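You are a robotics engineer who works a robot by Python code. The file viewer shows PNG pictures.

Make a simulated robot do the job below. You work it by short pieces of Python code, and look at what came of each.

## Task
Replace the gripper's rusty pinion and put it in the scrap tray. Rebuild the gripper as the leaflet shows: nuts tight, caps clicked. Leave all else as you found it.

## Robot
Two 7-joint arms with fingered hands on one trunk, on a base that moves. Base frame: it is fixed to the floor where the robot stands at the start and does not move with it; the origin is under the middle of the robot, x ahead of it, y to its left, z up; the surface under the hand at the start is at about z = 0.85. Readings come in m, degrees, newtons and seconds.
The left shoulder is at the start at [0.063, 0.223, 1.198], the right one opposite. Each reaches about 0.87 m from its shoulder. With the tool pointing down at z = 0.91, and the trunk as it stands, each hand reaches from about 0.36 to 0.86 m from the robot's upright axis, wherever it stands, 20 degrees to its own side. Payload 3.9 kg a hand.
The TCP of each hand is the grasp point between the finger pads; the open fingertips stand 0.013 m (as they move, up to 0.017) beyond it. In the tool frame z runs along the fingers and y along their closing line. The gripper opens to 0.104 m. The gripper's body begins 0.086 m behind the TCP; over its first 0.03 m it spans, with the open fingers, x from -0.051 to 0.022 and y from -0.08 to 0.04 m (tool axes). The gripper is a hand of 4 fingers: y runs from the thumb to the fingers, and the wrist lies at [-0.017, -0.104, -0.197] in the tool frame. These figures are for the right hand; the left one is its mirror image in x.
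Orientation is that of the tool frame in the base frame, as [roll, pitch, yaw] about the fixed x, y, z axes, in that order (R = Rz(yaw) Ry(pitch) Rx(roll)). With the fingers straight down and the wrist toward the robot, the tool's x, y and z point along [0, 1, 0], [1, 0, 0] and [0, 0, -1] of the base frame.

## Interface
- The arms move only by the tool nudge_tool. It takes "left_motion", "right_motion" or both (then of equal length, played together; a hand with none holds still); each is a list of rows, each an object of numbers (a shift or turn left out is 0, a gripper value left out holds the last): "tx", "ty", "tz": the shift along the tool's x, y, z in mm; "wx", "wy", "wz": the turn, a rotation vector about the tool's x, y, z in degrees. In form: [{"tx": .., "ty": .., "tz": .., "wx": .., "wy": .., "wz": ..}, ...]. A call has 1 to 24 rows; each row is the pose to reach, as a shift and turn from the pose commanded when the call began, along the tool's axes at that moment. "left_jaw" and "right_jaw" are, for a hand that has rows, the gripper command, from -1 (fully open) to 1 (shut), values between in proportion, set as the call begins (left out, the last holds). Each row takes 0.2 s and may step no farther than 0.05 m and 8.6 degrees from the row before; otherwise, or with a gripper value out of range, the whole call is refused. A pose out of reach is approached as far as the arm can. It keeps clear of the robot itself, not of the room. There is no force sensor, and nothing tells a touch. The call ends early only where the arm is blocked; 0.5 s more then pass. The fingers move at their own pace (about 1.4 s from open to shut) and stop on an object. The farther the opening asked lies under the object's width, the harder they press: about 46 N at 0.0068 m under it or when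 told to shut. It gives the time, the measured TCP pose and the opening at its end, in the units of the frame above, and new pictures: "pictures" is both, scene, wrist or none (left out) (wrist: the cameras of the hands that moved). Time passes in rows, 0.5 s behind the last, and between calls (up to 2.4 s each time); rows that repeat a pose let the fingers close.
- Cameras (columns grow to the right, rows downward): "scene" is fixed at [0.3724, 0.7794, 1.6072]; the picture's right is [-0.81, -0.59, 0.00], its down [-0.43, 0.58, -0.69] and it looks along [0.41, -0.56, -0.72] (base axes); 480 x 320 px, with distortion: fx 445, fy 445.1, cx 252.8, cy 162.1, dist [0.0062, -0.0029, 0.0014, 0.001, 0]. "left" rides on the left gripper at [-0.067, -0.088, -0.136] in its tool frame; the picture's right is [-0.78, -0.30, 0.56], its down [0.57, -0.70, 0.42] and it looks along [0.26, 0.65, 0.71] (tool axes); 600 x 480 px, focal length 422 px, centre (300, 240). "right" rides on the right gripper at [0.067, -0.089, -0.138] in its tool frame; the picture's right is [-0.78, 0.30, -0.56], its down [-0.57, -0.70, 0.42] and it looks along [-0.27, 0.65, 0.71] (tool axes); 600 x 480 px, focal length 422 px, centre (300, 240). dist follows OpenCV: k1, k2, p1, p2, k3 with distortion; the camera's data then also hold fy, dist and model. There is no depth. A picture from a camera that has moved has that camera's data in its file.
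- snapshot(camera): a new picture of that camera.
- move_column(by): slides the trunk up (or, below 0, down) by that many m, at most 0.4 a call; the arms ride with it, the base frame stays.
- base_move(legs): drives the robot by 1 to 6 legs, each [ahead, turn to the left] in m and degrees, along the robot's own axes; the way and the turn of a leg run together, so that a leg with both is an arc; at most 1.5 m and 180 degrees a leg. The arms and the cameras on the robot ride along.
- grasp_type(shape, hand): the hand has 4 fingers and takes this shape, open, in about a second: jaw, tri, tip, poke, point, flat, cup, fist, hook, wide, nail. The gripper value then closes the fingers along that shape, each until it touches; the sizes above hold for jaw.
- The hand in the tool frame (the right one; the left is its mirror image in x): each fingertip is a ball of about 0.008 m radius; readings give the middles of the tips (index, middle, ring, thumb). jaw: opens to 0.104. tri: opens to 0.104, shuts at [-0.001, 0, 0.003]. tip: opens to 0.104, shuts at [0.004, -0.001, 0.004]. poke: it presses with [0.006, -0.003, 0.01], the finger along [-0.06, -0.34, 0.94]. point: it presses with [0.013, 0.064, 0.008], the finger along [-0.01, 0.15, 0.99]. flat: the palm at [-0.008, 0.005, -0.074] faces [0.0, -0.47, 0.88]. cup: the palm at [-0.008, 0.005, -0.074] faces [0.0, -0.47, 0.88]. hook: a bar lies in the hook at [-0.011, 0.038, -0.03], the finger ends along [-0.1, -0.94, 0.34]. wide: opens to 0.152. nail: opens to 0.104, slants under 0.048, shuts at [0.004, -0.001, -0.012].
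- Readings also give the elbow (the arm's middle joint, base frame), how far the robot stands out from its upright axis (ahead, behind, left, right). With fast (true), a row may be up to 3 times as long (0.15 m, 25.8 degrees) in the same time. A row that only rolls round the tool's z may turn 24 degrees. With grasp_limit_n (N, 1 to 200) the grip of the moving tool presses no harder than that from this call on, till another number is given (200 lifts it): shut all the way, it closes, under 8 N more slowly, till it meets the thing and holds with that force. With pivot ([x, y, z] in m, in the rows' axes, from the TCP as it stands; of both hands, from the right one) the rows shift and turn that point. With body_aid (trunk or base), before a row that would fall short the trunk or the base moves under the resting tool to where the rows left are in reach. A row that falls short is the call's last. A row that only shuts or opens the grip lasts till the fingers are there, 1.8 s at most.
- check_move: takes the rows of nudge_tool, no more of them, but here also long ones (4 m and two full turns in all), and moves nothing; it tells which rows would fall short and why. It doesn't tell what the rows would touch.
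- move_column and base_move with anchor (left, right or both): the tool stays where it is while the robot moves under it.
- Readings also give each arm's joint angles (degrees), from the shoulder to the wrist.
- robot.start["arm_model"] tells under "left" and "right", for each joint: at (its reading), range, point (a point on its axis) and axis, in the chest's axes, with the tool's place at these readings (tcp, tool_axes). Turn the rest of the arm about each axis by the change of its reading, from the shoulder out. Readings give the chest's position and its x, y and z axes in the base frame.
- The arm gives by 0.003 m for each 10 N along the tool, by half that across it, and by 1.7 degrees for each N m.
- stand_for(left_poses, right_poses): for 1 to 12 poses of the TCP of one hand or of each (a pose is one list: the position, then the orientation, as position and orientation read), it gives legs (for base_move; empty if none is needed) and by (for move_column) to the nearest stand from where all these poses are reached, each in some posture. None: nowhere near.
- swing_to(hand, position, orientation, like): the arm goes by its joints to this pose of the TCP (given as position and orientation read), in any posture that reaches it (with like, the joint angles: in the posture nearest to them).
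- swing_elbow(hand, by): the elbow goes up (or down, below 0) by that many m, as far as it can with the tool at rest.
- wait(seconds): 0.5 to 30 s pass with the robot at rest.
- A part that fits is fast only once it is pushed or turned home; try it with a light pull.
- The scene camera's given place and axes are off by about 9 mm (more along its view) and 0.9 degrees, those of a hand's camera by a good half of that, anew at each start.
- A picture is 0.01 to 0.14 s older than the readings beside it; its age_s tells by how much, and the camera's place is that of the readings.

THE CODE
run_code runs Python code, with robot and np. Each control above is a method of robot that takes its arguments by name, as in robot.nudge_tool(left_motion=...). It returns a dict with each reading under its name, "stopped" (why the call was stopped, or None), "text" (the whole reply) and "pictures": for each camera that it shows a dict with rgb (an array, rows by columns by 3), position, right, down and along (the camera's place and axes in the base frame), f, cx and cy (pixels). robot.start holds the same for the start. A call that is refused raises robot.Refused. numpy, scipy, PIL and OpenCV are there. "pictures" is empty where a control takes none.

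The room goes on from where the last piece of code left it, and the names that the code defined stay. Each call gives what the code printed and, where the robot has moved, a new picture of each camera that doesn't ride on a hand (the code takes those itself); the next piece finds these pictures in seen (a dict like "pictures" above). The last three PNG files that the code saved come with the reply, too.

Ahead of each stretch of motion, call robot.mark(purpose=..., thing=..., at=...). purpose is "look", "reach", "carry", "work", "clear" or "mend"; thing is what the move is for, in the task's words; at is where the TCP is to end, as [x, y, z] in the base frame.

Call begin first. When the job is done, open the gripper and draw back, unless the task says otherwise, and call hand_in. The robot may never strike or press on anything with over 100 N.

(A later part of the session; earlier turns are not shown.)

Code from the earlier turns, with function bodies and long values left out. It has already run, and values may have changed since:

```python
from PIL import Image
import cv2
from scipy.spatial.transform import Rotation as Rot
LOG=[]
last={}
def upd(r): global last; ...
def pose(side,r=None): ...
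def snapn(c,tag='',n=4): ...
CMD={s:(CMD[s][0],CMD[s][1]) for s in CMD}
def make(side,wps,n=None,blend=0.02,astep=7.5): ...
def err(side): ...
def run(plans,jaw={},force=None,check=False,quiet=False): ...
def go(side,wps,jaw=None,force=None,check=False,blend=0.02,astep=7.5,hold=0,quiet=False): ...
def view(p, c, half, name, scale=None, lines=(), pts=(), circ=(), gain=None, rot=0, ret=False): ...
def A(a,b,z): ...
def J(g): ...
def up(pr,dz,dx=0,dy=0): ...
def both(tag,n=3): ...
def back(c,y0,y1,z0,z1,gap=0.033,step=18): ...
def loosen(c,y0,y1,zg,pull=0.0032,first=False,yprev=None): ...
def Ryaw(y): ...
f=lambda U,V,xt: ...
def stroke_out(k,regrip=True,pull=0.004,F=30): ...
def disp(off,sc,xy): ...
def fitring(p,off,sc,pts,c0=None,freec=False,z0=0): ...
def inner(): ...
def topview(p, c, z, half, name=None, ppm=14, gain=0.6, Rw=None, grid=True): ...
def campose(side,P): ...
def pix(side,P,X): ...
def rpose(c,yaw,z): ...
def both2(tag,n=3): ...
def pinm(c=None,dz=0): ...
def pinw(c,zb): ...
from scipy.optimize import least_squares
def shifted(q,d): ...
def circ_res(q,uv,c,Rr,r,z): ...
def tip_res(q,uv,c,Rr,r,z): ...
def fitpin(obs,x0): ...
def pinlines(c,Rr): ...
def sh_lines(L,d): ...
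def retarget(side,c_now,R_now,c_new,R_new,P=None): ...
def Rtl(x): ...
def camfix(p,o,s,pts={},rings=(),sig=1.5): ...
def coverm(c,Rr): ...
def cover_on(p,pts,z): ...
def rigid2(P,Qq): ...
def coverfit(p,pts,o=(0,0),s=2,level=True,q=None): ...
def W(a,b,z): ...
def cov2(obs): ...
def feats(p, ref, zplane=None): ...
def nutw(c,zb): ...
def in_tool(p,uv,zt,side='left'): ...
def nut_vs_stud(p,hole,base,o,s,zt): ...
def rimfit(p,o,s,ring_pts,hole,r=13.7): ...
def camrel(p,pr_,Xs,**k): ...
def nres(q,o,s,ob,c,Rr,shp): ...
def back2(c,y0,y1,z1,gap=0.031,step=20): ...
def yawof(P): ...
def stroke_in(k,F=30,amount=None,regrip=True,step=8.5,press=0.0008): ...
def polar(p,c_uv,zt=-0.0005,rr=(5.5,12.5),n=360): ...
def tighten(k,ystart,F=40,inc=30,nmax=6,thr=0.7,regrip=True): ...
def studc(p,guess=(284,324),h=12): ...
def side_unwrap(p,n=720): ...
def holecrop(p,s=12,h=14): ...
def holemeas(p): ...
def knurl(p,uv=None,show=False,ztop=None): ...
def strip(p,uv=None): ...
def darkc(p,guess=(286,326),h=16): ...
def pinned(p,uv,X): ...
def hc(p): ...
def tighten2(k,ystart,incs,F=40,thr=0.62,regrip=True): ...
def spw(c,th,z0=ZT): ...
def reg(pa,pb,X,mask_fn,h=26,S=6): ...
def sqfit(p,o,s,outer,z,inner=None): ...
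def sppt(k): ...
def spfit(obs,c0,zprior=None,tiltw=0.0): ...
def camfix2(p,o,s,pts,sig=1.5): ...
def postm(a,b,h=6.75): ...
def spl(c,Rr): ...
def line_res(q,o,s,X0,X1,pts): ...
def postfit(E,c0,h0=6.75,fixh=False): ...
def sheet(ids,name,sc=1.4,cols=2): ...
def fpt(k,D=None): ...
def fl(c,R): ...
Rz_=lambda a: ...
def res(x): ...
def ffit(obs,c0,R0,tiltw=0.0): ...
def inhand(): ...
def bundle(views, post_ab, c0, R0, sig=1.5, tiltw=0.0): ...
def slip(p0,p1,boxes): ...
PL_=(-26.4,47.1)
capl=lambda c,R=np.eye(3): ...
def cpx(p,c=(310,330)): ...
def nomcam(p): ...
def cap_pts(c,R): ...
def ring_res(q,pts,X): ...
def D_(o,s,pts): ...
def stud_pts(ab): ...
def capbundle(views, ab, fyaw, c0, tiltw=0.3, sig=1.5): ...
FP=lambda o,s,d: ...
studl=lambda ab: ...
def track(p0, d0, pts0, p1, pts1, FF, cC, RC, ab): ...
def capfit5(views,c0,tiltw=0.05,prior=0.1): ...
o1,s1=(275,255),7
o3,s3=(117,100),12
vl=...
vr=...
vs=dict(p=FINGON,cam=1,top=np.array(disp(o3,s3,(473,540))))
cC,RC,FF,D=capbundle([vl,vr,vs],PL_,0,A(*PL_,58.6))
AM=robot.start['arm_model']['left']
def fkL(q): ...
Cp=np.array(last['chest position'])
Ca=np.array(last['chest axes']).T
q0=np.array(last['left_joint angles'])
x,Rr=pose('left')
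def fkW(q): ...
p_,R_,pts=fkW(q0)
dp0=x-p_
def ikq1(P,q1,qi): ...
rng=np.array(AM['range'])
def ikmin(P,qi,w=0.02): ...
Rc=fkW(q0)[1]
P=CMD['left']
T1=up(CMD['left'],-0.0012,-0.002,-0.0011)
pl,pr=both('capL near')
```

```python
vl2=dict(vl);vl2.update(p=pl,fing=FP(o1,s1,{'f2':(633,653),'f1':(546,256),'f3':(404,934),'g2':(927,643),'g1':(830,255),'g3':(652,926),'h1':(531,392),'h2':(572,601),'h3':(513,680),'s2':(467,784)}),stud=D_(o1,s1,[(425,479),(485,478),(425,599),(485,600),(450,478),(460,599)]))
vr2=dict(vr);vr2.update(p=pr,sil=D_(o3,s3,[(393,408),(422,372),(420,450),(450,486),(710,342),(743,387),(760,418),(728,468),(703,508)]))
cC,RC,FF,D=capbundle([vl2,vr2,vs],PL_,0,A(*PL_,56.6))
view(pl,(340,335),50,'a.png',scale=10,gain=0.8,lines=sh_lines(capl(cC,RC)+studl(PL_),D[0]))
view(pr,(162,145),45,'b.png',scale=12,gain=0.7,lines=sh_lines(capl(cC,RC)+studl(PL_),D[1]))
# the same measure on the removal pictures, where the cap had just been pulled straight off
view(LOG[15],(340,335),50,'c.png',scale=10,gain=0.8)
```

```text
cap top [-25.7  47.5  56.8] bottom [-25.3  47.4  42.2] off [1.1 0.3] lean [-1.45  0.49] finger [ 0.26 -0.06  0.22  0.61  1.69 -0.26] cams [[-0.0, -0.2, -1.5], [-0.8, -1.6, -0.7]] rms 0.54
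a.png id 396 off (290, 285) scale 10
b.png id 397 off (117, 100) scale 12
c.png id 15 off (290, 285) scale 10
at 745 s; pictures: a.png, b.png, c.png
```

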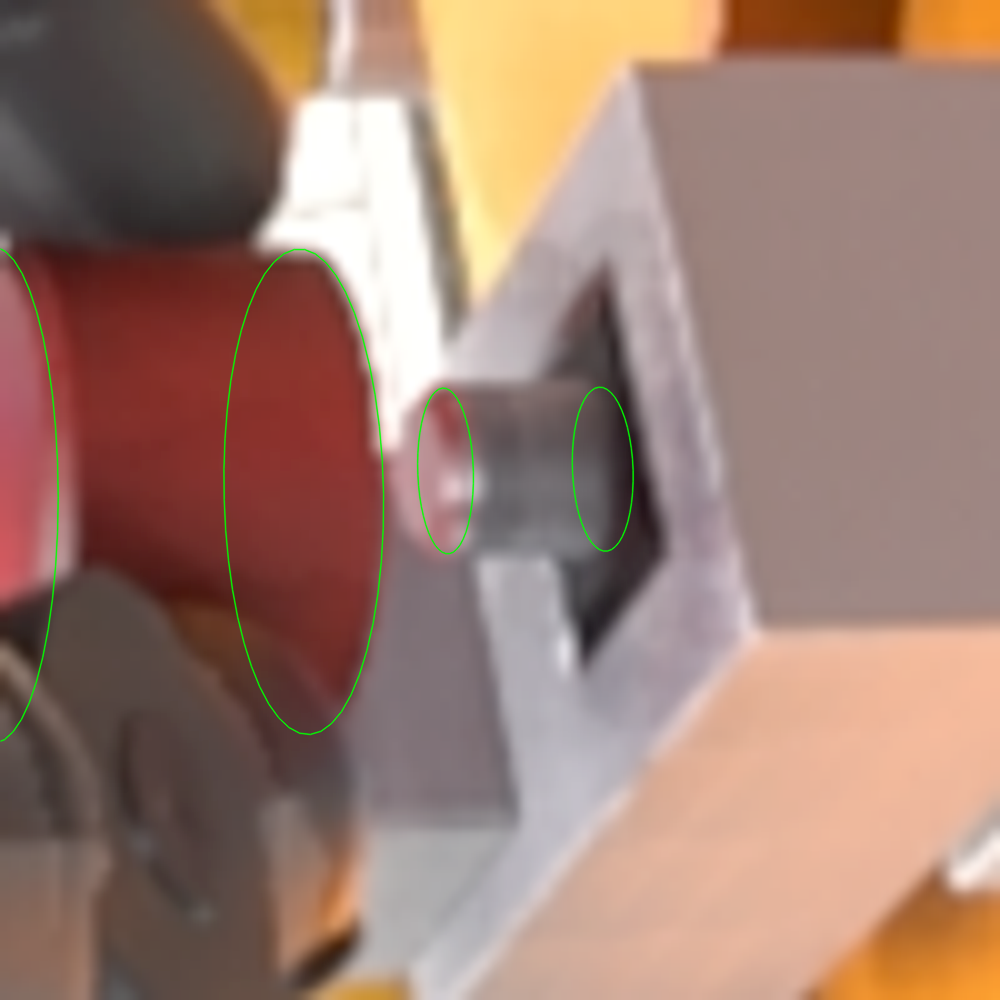

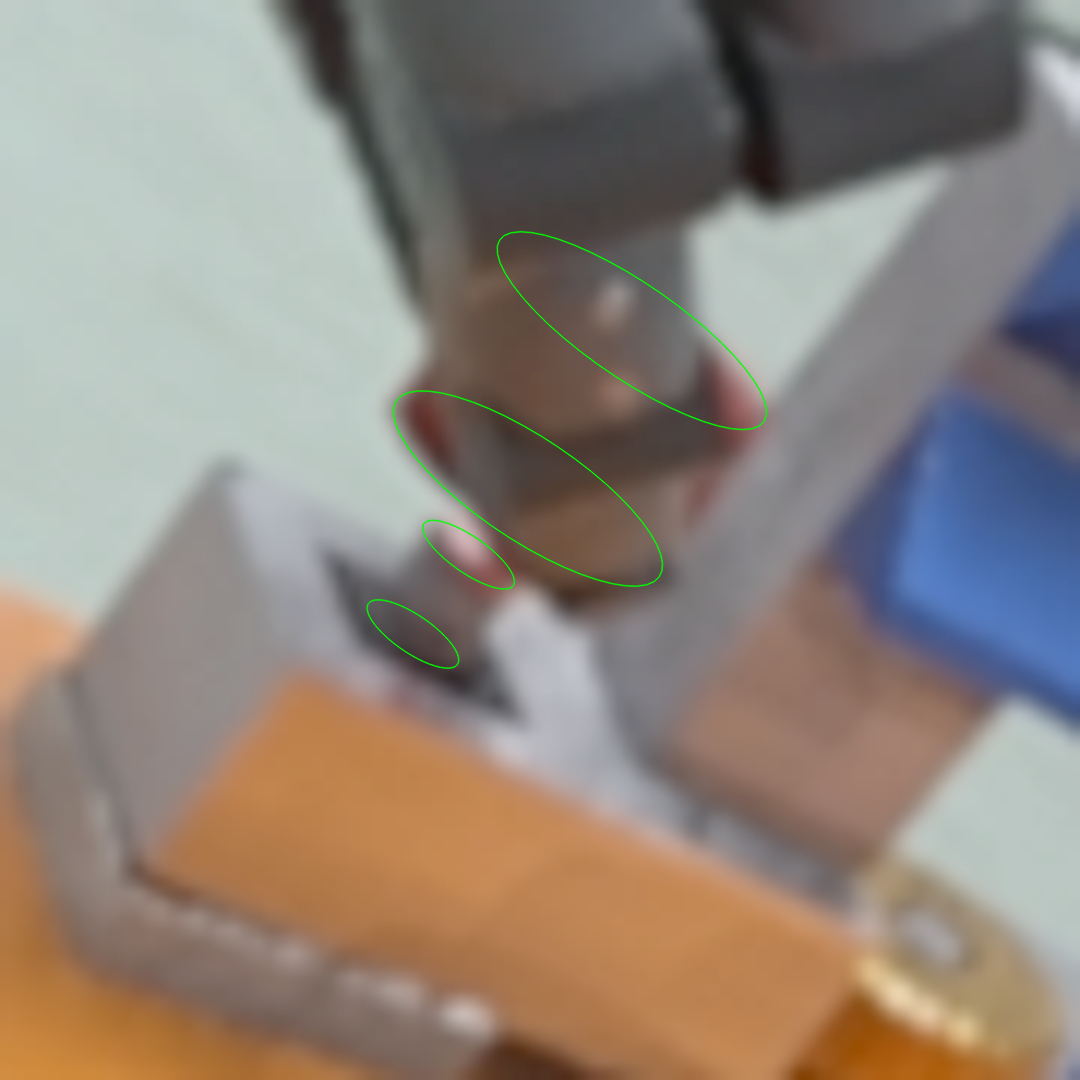

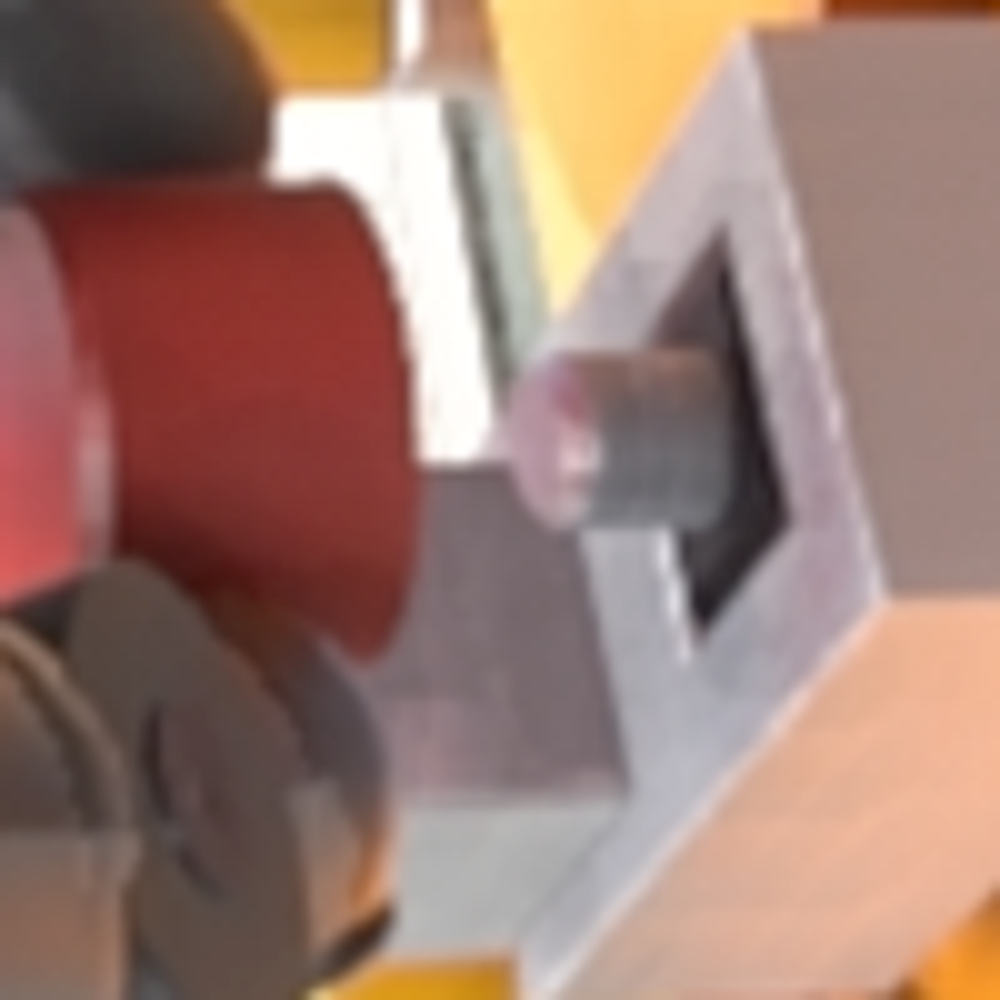

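```python
T2=up(CMD['left'],-0.0003,-0.0009,-0.0004)
go('left',[(T2[0],T2[1],0.002)])
p1=snapn('left','capL near2',2)
def column(by):
    z0=last['chest position'][2]
    r=upd(robot.move_column(by=by))
    for s in('left','right'): CMD[s]=up(CMD[s],by)
    print('t',r['clock'],r['stopped'],'chest dz',round(r['chest position'][2]-z0,4),r['left_position'],err('left')[0].round(1),r['left_joint angles'],r['left_fingertips'])
robot.mark(purpose='work',thing='cap',at=up(T2,-0.014)[0].tolist())
column(-0.007)
pl,pr=both('capL entering')
Image.fromarray(np.hstack([view(p,(340,335),60,'a.png',scale=7,gain=0.8,ret=True) for p in (p1,pl)])).save('a.png')
view(pr,(162,140),45,'b.png',scale=12,gain=0.7)
```

```text
t 745.4 left [0.6794, 0.4618, 0.9984] [168.5, -40.6, 15.1] gap 0.0123 err mm [-1.1  1.  -0.2] deg [-0.2  0.1  0.1] q [-57, 120, 44, 122, 162, -8, -112]
t 746.2 None chest dz -0.0073 [0.6801, 0.4617, 0.9916] [-0.4  0.9  0. ] [-57.0, 119.4, 44.0, 122.8, 161.2, -8.2, -111.7] [[-0.0082, 0.0105, 0.0042], [0.011, -0.0024, -0.0564], [0.0298, -0.0051, -0.0645], [0.0022, -0.0192, 0.0031]]
a.png id 398 off (280, 275) scale 7
a.png id 399 off (280, 275) scale 7
b.png id 400 off (117, 95) scale 12
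at 746 s; pictures: scene, a.png, b.png
```

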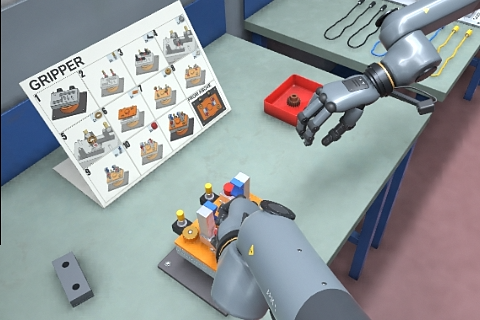

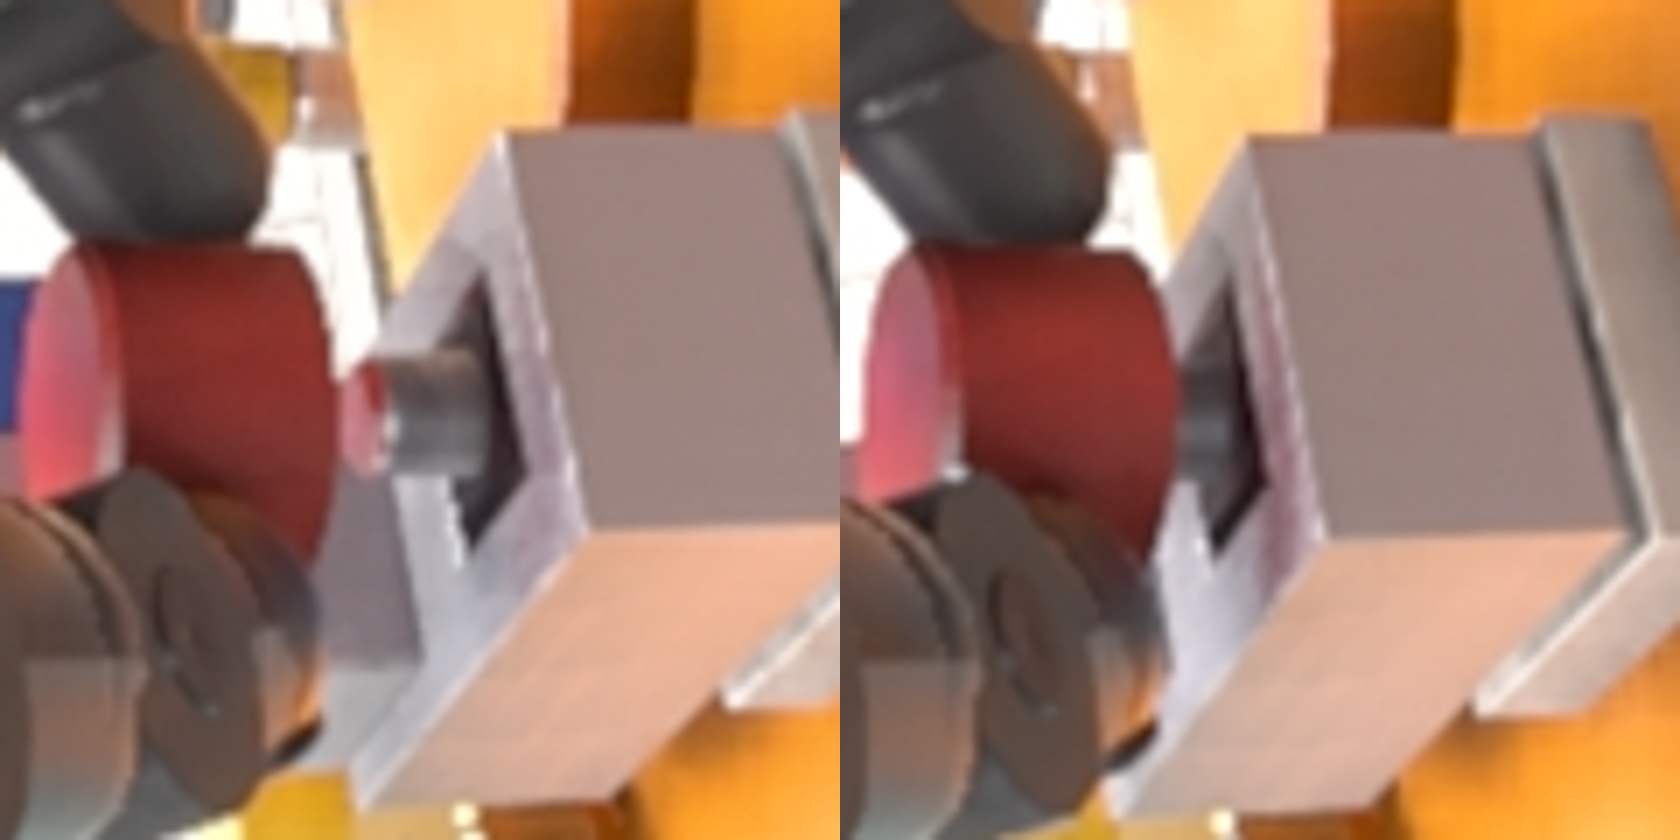

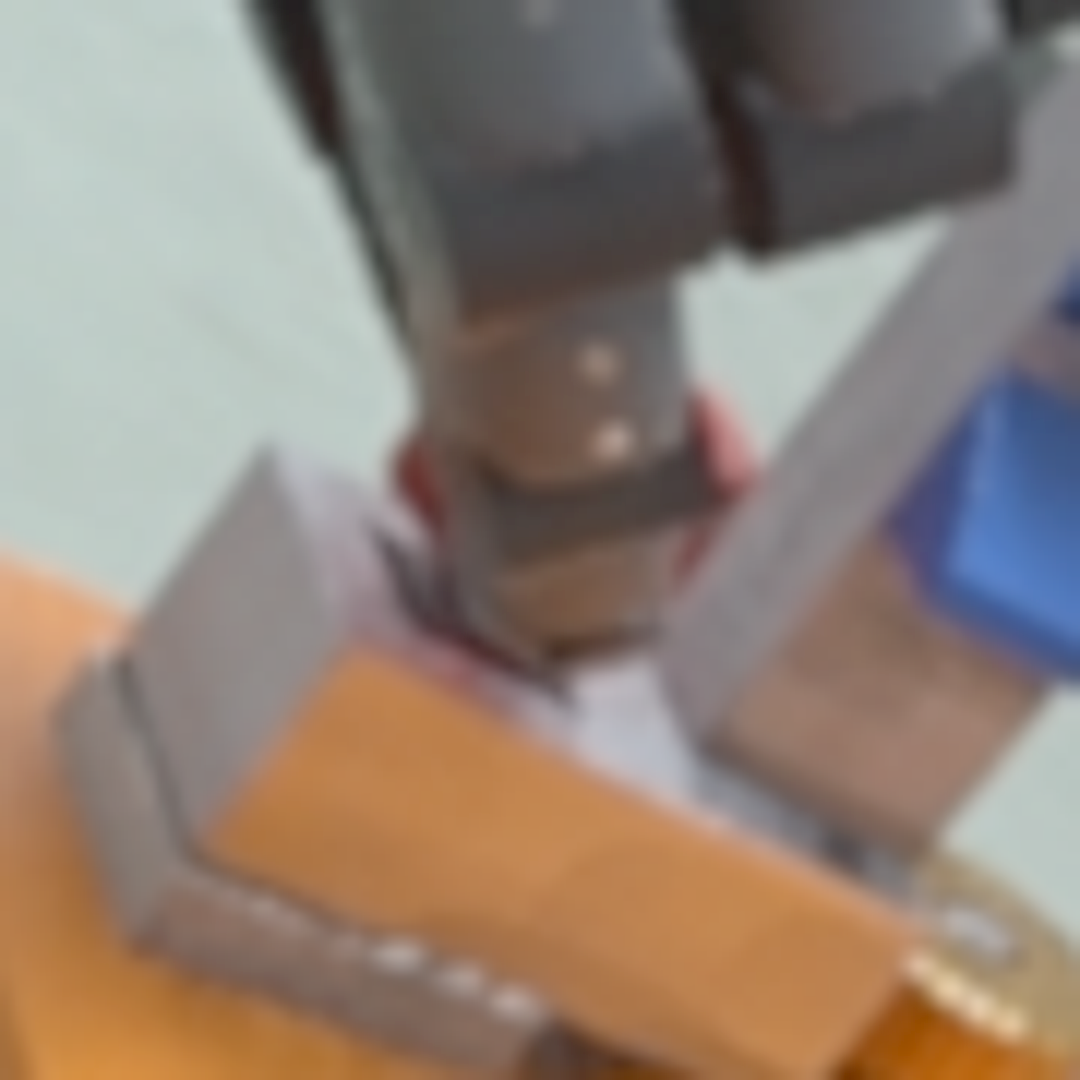

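```python
column(-0.005)
p1=snapn('left','capL deeper',2)
s=slip(pl,p1,[(292,325,8),(295,340,6)]);print(s)
T3=CMD['left']
if all(abs(a)<=2 and abs(b)<=3 for a,b,v in s):
    go('left',[(up(T3,-0.0063)[0],T3[1],0.0016)])
pl,pr=both('capL pressed');print(last['left_fingertips'])
Image.fromarray(np.hstack([view(p,(335,335),60,'a.png',scale=5,gain=0.8,ret=True) for p in (LOG[13],p1,pl)])).save('a.png')
view(pr,(165,135),45,'b.png',scale=12,gain=0.7)
```

```text
t 746.8 None chest dz -0.0037 [0.6803, 0.4621, 0.988] [-0.2  1.3  1.4] [-59.7, 119.2, 46.4, 122.8, 159.4, -8.1, -110.4] [[-0.0082, 0.0105, 0.0042], [0.011, -0.0024, -0.0564], [0.0298, -0.0051, -0.0645], [0.0022, -0.0192, 0.0031]]
[(0, -1, 0.88), (-1, 0, 0.88)]
t 748.0 left [0.6794, 0.4601, 0.9834] [168.3, -40.8, 15.2] gap 0.0115 err mm [-1.1 -0.7  3.1] deg [-0.3 -0.1  0. ] q [-64, 119, 50, 122, 161, -8, -113]
[[-0.0086, 0.0101, 0.0038], [0.011, -0.0024, -0.0564], [0.0298, -0.0051, -0.0645], [0.0016, -0.018, 0.0024]]
a.png id 13 off (275, 275) scale 5
a.png id 401 off (275, 275) scale 5
a.png id 402 off (275, 275) scale 5
b.png id 403 off (120, 90) scale 12
at 748 s; pictures: scene, a.png, b.png
```

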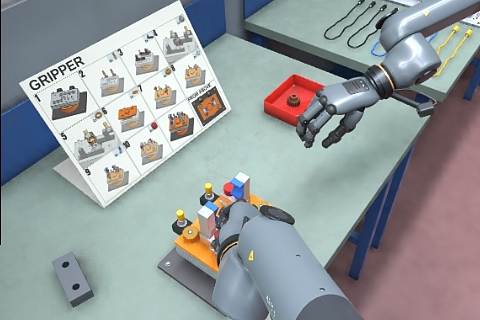

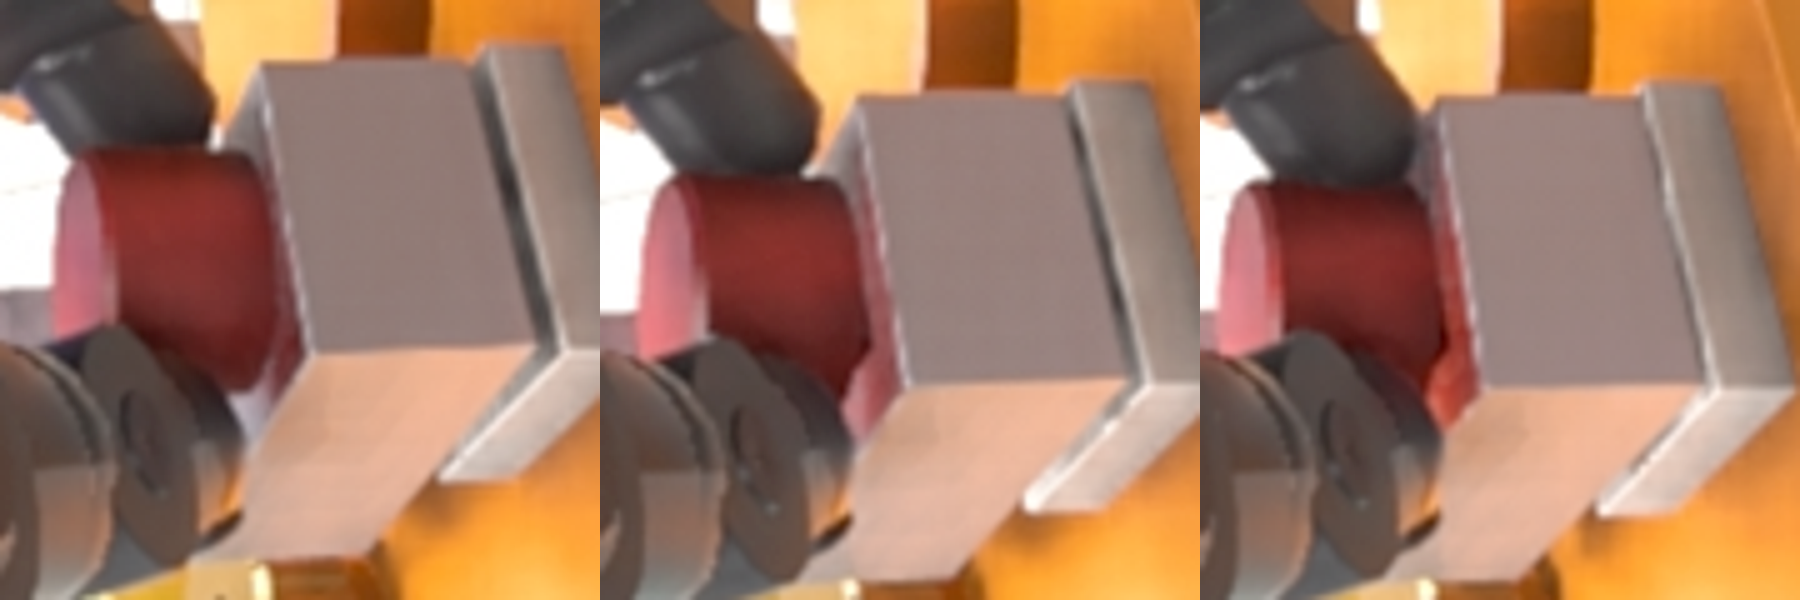

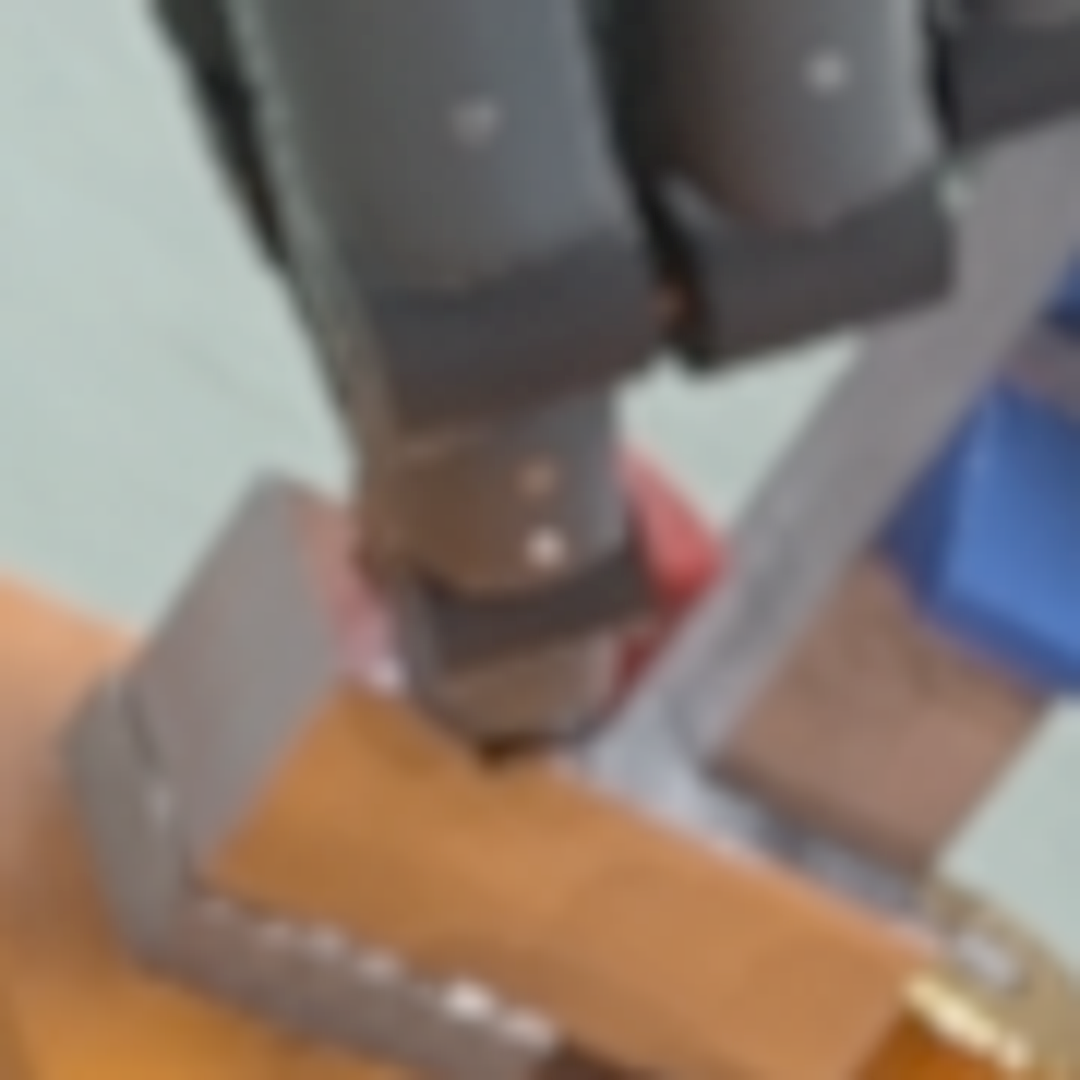

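```python
T4=up(CMD['left'],0.003)
go('left',[(T4[0],T4[1],0.003)])
pa=snapn('left','capL relaxed',3)
run({'left':[T4]+[up(T4,0.0012*i) for i in range(1,6)]},{'left':1},2)
pl,pr=both('capL pull test');print(last['left_fingertips']);print(slip(pa,pl,[(288,325,7),(332,352,8)]))
Image.fromarray(np.hstack([view(p,(330,335),60,'a.png',scale=5,gain=0.8,ret=True) for p in (LOG[11],pa,pl)])).save('a.png')
view(pr,(165,135),45,'b.png',scale=12,gain=0.7)
```

```text
t 748.5 left [0.6777, 0.4616, 0.9834] [168.1, -40.5, 15.3] gap 0.0098 err mm [-2.8  0.8  0.1] deg [-0.5  0.1  0. ] q [-63, 119, 49, 122, 160, -8, -112]
t 750.0 left [0.6799, 0.4623, 0.9887] [168.4, -40.6, 15.1] gap 0.0099 err mm [-0.6  1.5 -0.6] deg [-0.3  0.1 -0. ] q [-58, 119, 45, 123, 158, -8, -109]
[[-0.0073, 0.0086, 0.0038], [0.0117, -0.0035, -0.0519], [0.0298, -0.0075, -0.0581], [-0.0009, -0.0172, 0.0023]]
[(5, 2, 0.64), (10, -1, 0.68)]
a.png id 11 off (270, 275) scale 5
a.png id 404 off (270, 275) scale 5
a.png id 405 off (270, 275) scale 5
b.png id 406 off (120, 90) scale 12
at 750 s; pictures: scene, a.png, b.png
```

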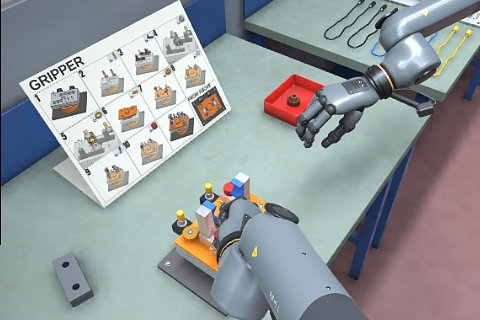

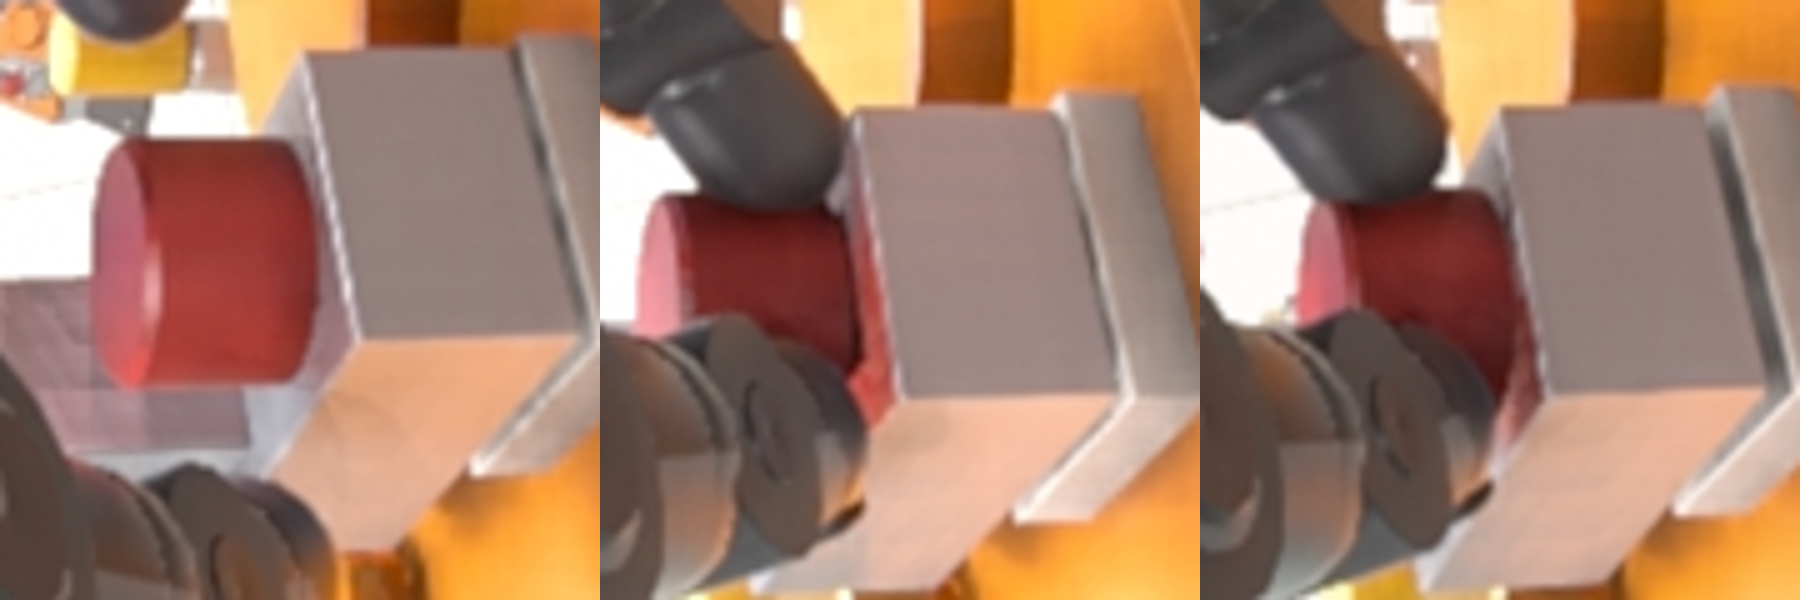

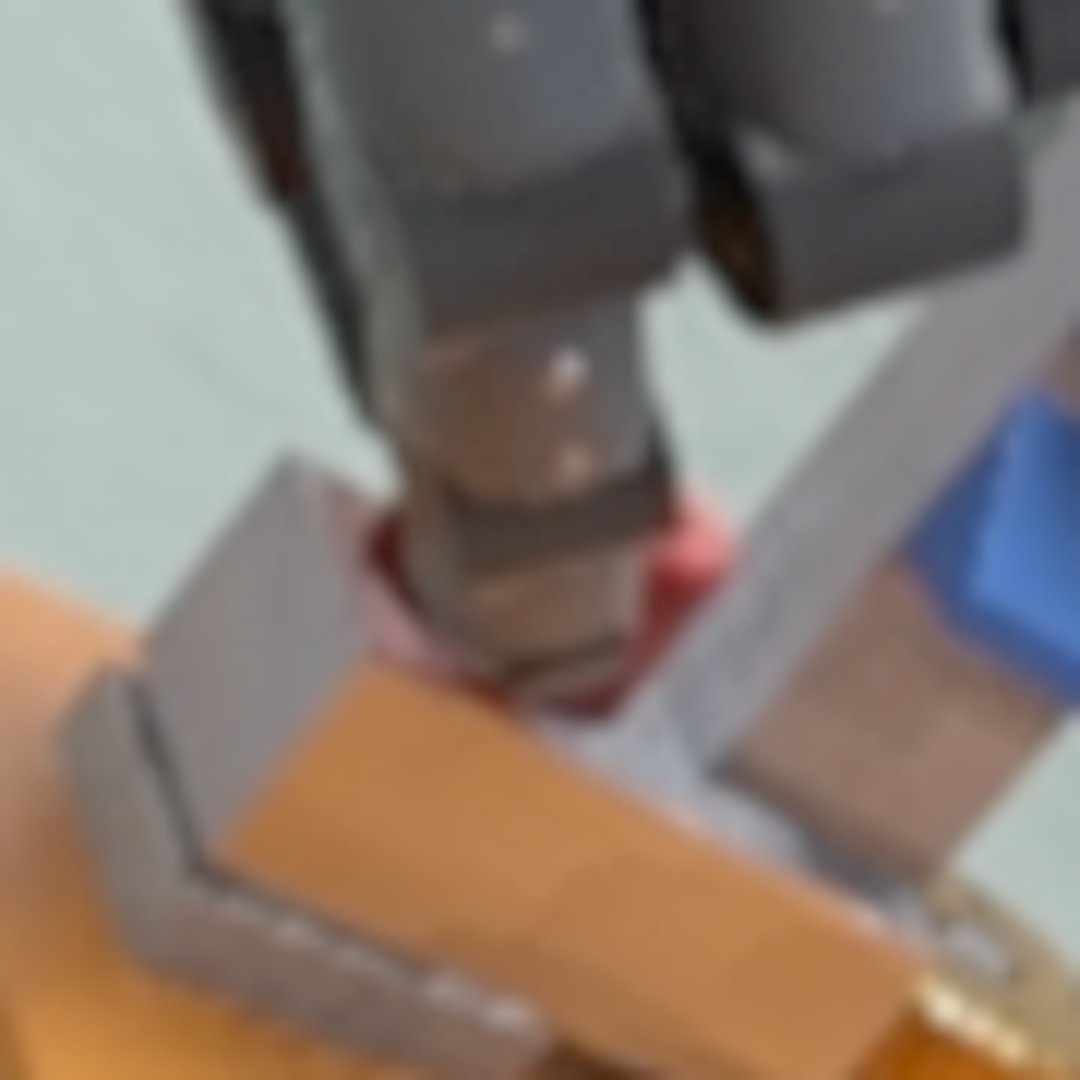

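```python
P=CMD['left']
wps=[(up(P,0.012,-0.014,0.002)[0],P[1],0.007)]
r=go('left',wps,check=True);assert 'every row is in reach' in r['text']
robot.mark(purpose='clear',thing='cap',at=wps[-1][0].tolist())
run({'left':[P]*3},{'left':J(0.038)},25)
p1,pr1=both('capL released2')
print(last['left_finger_gap'])
if last['left_finger_gap']>0.03:
    go('left',wps)
pl,pr=both('capL on')
Image.fromarray(np.hstack([view(p,(335,330),60,'a.png',scale=5,gain=0.8,ret=True) for p in (LOG[11],p1)]+[view(pl,A(*PL_,30),60,'a.png',scale=5,gain=0.8,ret=True)])).save('a.png')
Image.fromarray(np.hstack([view(p,A(-10,47,35),50,'a.png',scale=8,gain=0.8,ret=True) for p in (LOG[10],pr)])).save('b.png')
```

```text
[3] every row is in reach
left fingertips at the last pose, as now bent (base frame): [[0.664, 0.453, 0.995], [0.639, 0.47, 1.046], [0.648, 0.478, 1.063], [0.665, 0.48, 0.996]]
t 751.8 left [0.6794, 0.4622, 0.9899] [168.5, -40.7, 15.1] gap 0.0369 err mm [-1.1  1.4  0.6] deg [-0.2 -0.   0.1] q [-58, 119, 45, 123, 158, -8, -109]
0.0369
t 752.9 left [0.6654, 0.4654, 1.002] [168.4, -40.8, 15.2] gap 0.0369 err mm [-1.1  2.6  0.7] deg [-0.2 -0.1  0.1] q [-26, 115, 15, 131, 144, -8, -95]
a.png id 11 off (275, 270) scale 5
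a.png id 407 off (275, 270) scale 5
a.png id 409 off (283, 283) scale 5
a.png id 10 off (120, 104) scale 8
a.png id 410 off (128, 92) scale 8
at 753 s; pictures: scene, a.png, b.png
```

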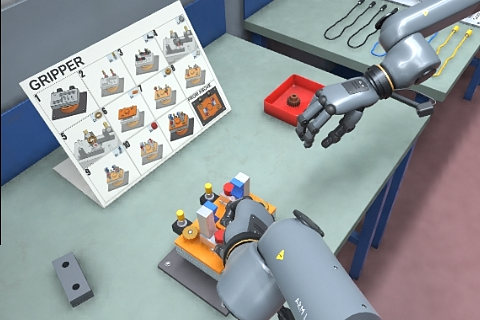

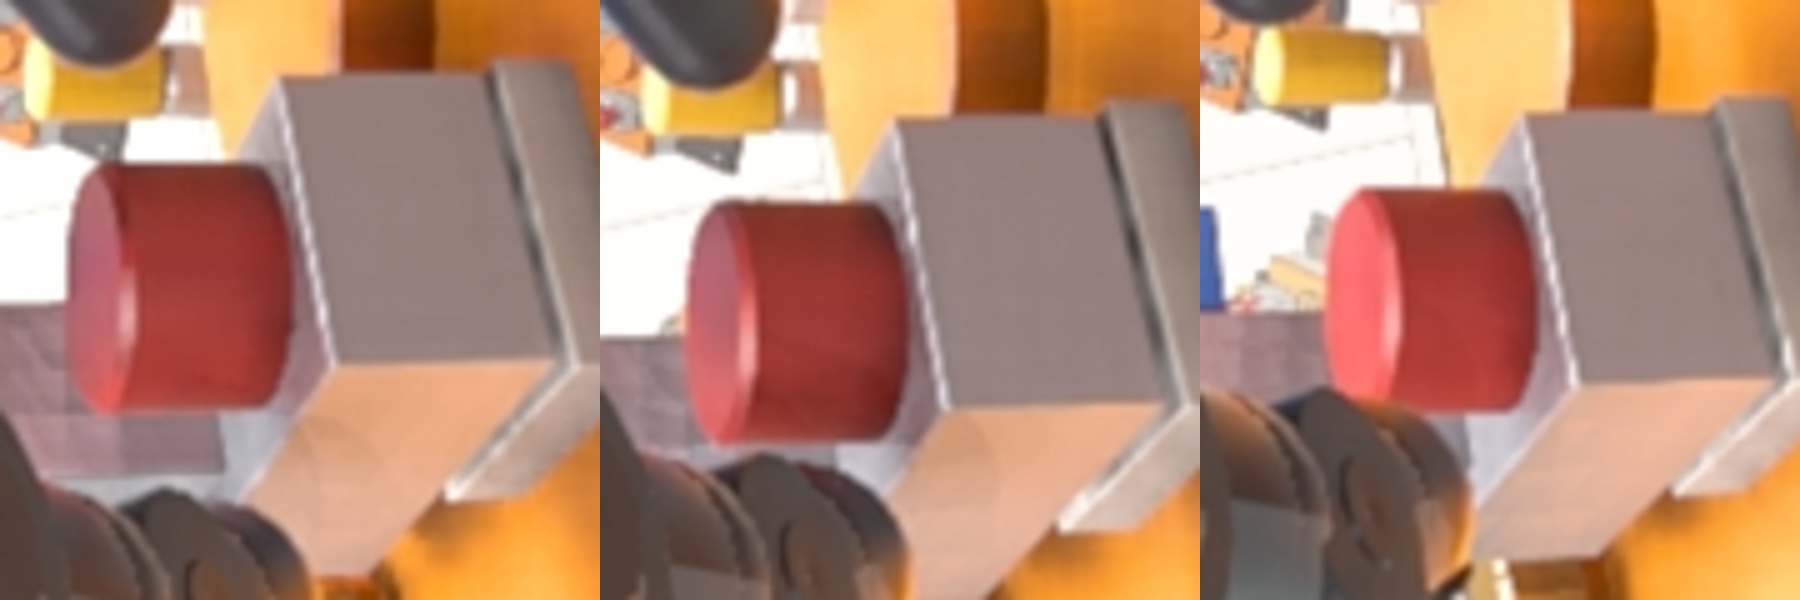

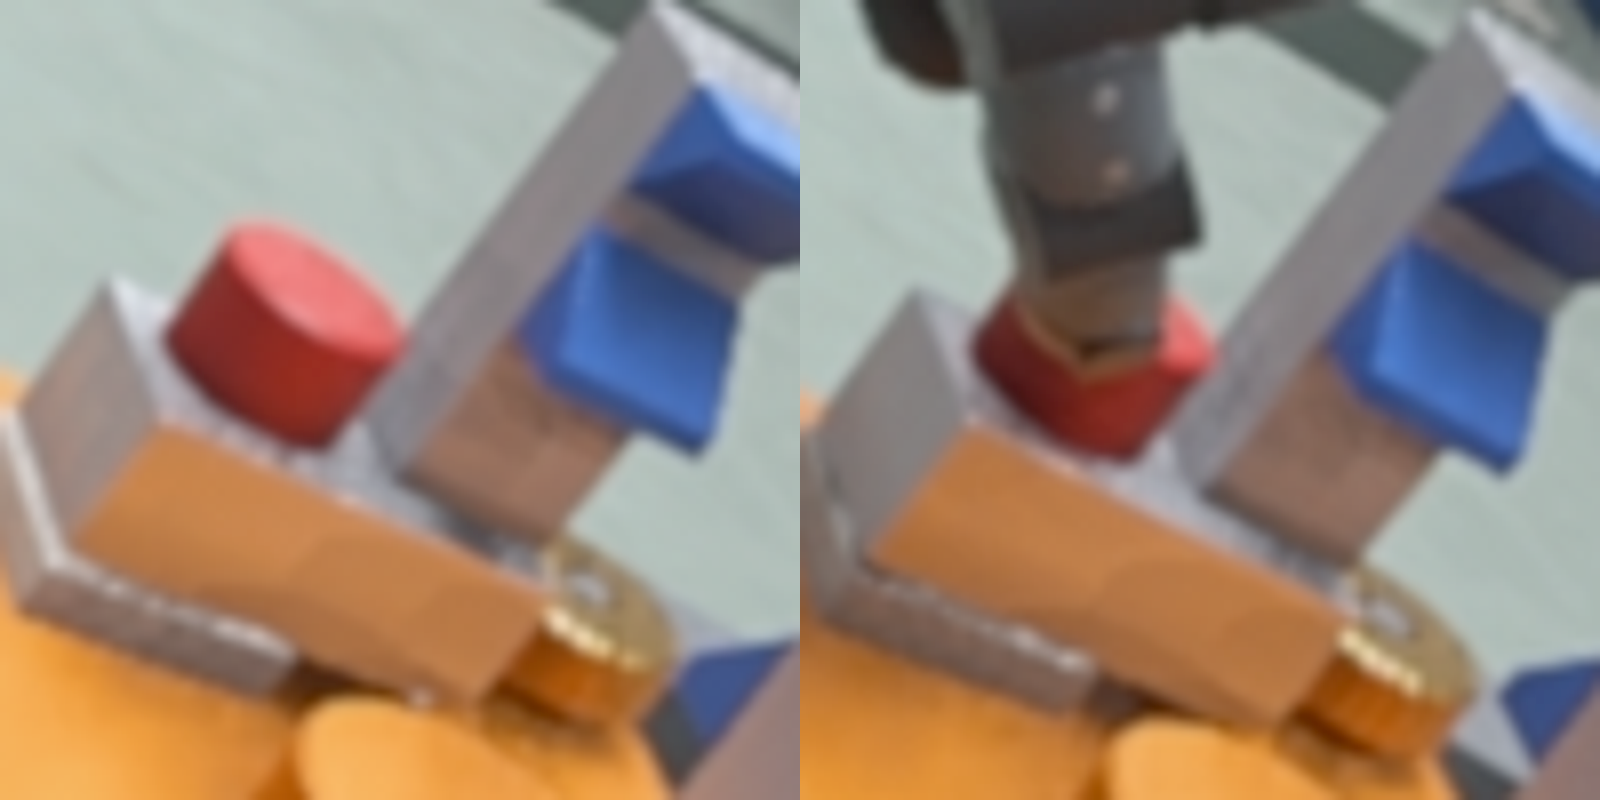

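```python
P=CMD['left'];Q=CMD['right']
Lend=up(P,0.09,-0.075,0.04);Rend=up(Q,0.05,-0.05,-0.05)
pl_=make('left',[(Lend[0],P[1],0.025)]);pr_=make('right',[(Rend[0],Q[1],0.02)],n=len(pl_))
r=run({'left':pl_,'right':pr_},check=True)
assert 'fall short' not in r['text']
robot.mark(purpose='clear',thing='gripper',at=Lend[0].tolist())
run({'left':pl_,'right':pr_},{'left':-1,'right':-1})
pl=snapn('left','final',3);pr=snapn('right','final',3);ps_=snapn('scene','final',3)
sheet([pl['id'],pr['id']],'a.png')
Image.fromarray(np.hstack([cv2.resize(np.asarray(p),None,fx=2,fy=2,interpolation=cv2.INTER_CUBIC) for p in (robot.start['pictures']['scene']['rgb'],ps_['rgb'])])).save('b.png')
Image.fromarray(np.hstack([view(LOG[10],A(0,0,30),100,'c.png',scale=4,gain=0.85,ret=True),view(pr,A(0,0,30),80,'c.png',scale=5,gain=0.85,ret=True)])).save('c.png')
```

```text
[6, 6] every row is in reach
left fingertips at the last pose, as now bent (base frame): [[0.591, 0.476, 1.086], [0.567, 0.511, 1.132], [0.576, 0.518, 1.15], [0.589, 0.531, 1.085]]
right fingertips at the last pose, as now bent (base frame): [[0.602, 0.188, 1.088], [0.618, 0.177, 1.088], [0.602, 0.122, 1.126], [0.585, 0.149, 1.067]]
t 755.6 left [0.59, 0.5023, 1.0918] [168.4, -40.6, 15.3] gap 0.0979 err mm [-1.5 -0.5  0.5] deg [-0.3  0.1  0.2] q [66, 137, -66, 143, 165, -27, -108]
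t 755.6 right [0.5967, 0.1649, 1.0818] [152.2, 1.2, 144.4] gap 0.0963 err mm [ 0.1 -0.5  0.8] deg [-0.1  0.1 -0.1] q [143, 87, -144, 134, -123, -2, -128]
c.png id 10 off (91, 94) scale 4
c.png id 412 off (115, 125) scale 5
at 761 s; pictures: scene, a.png, b.png, c.png
```

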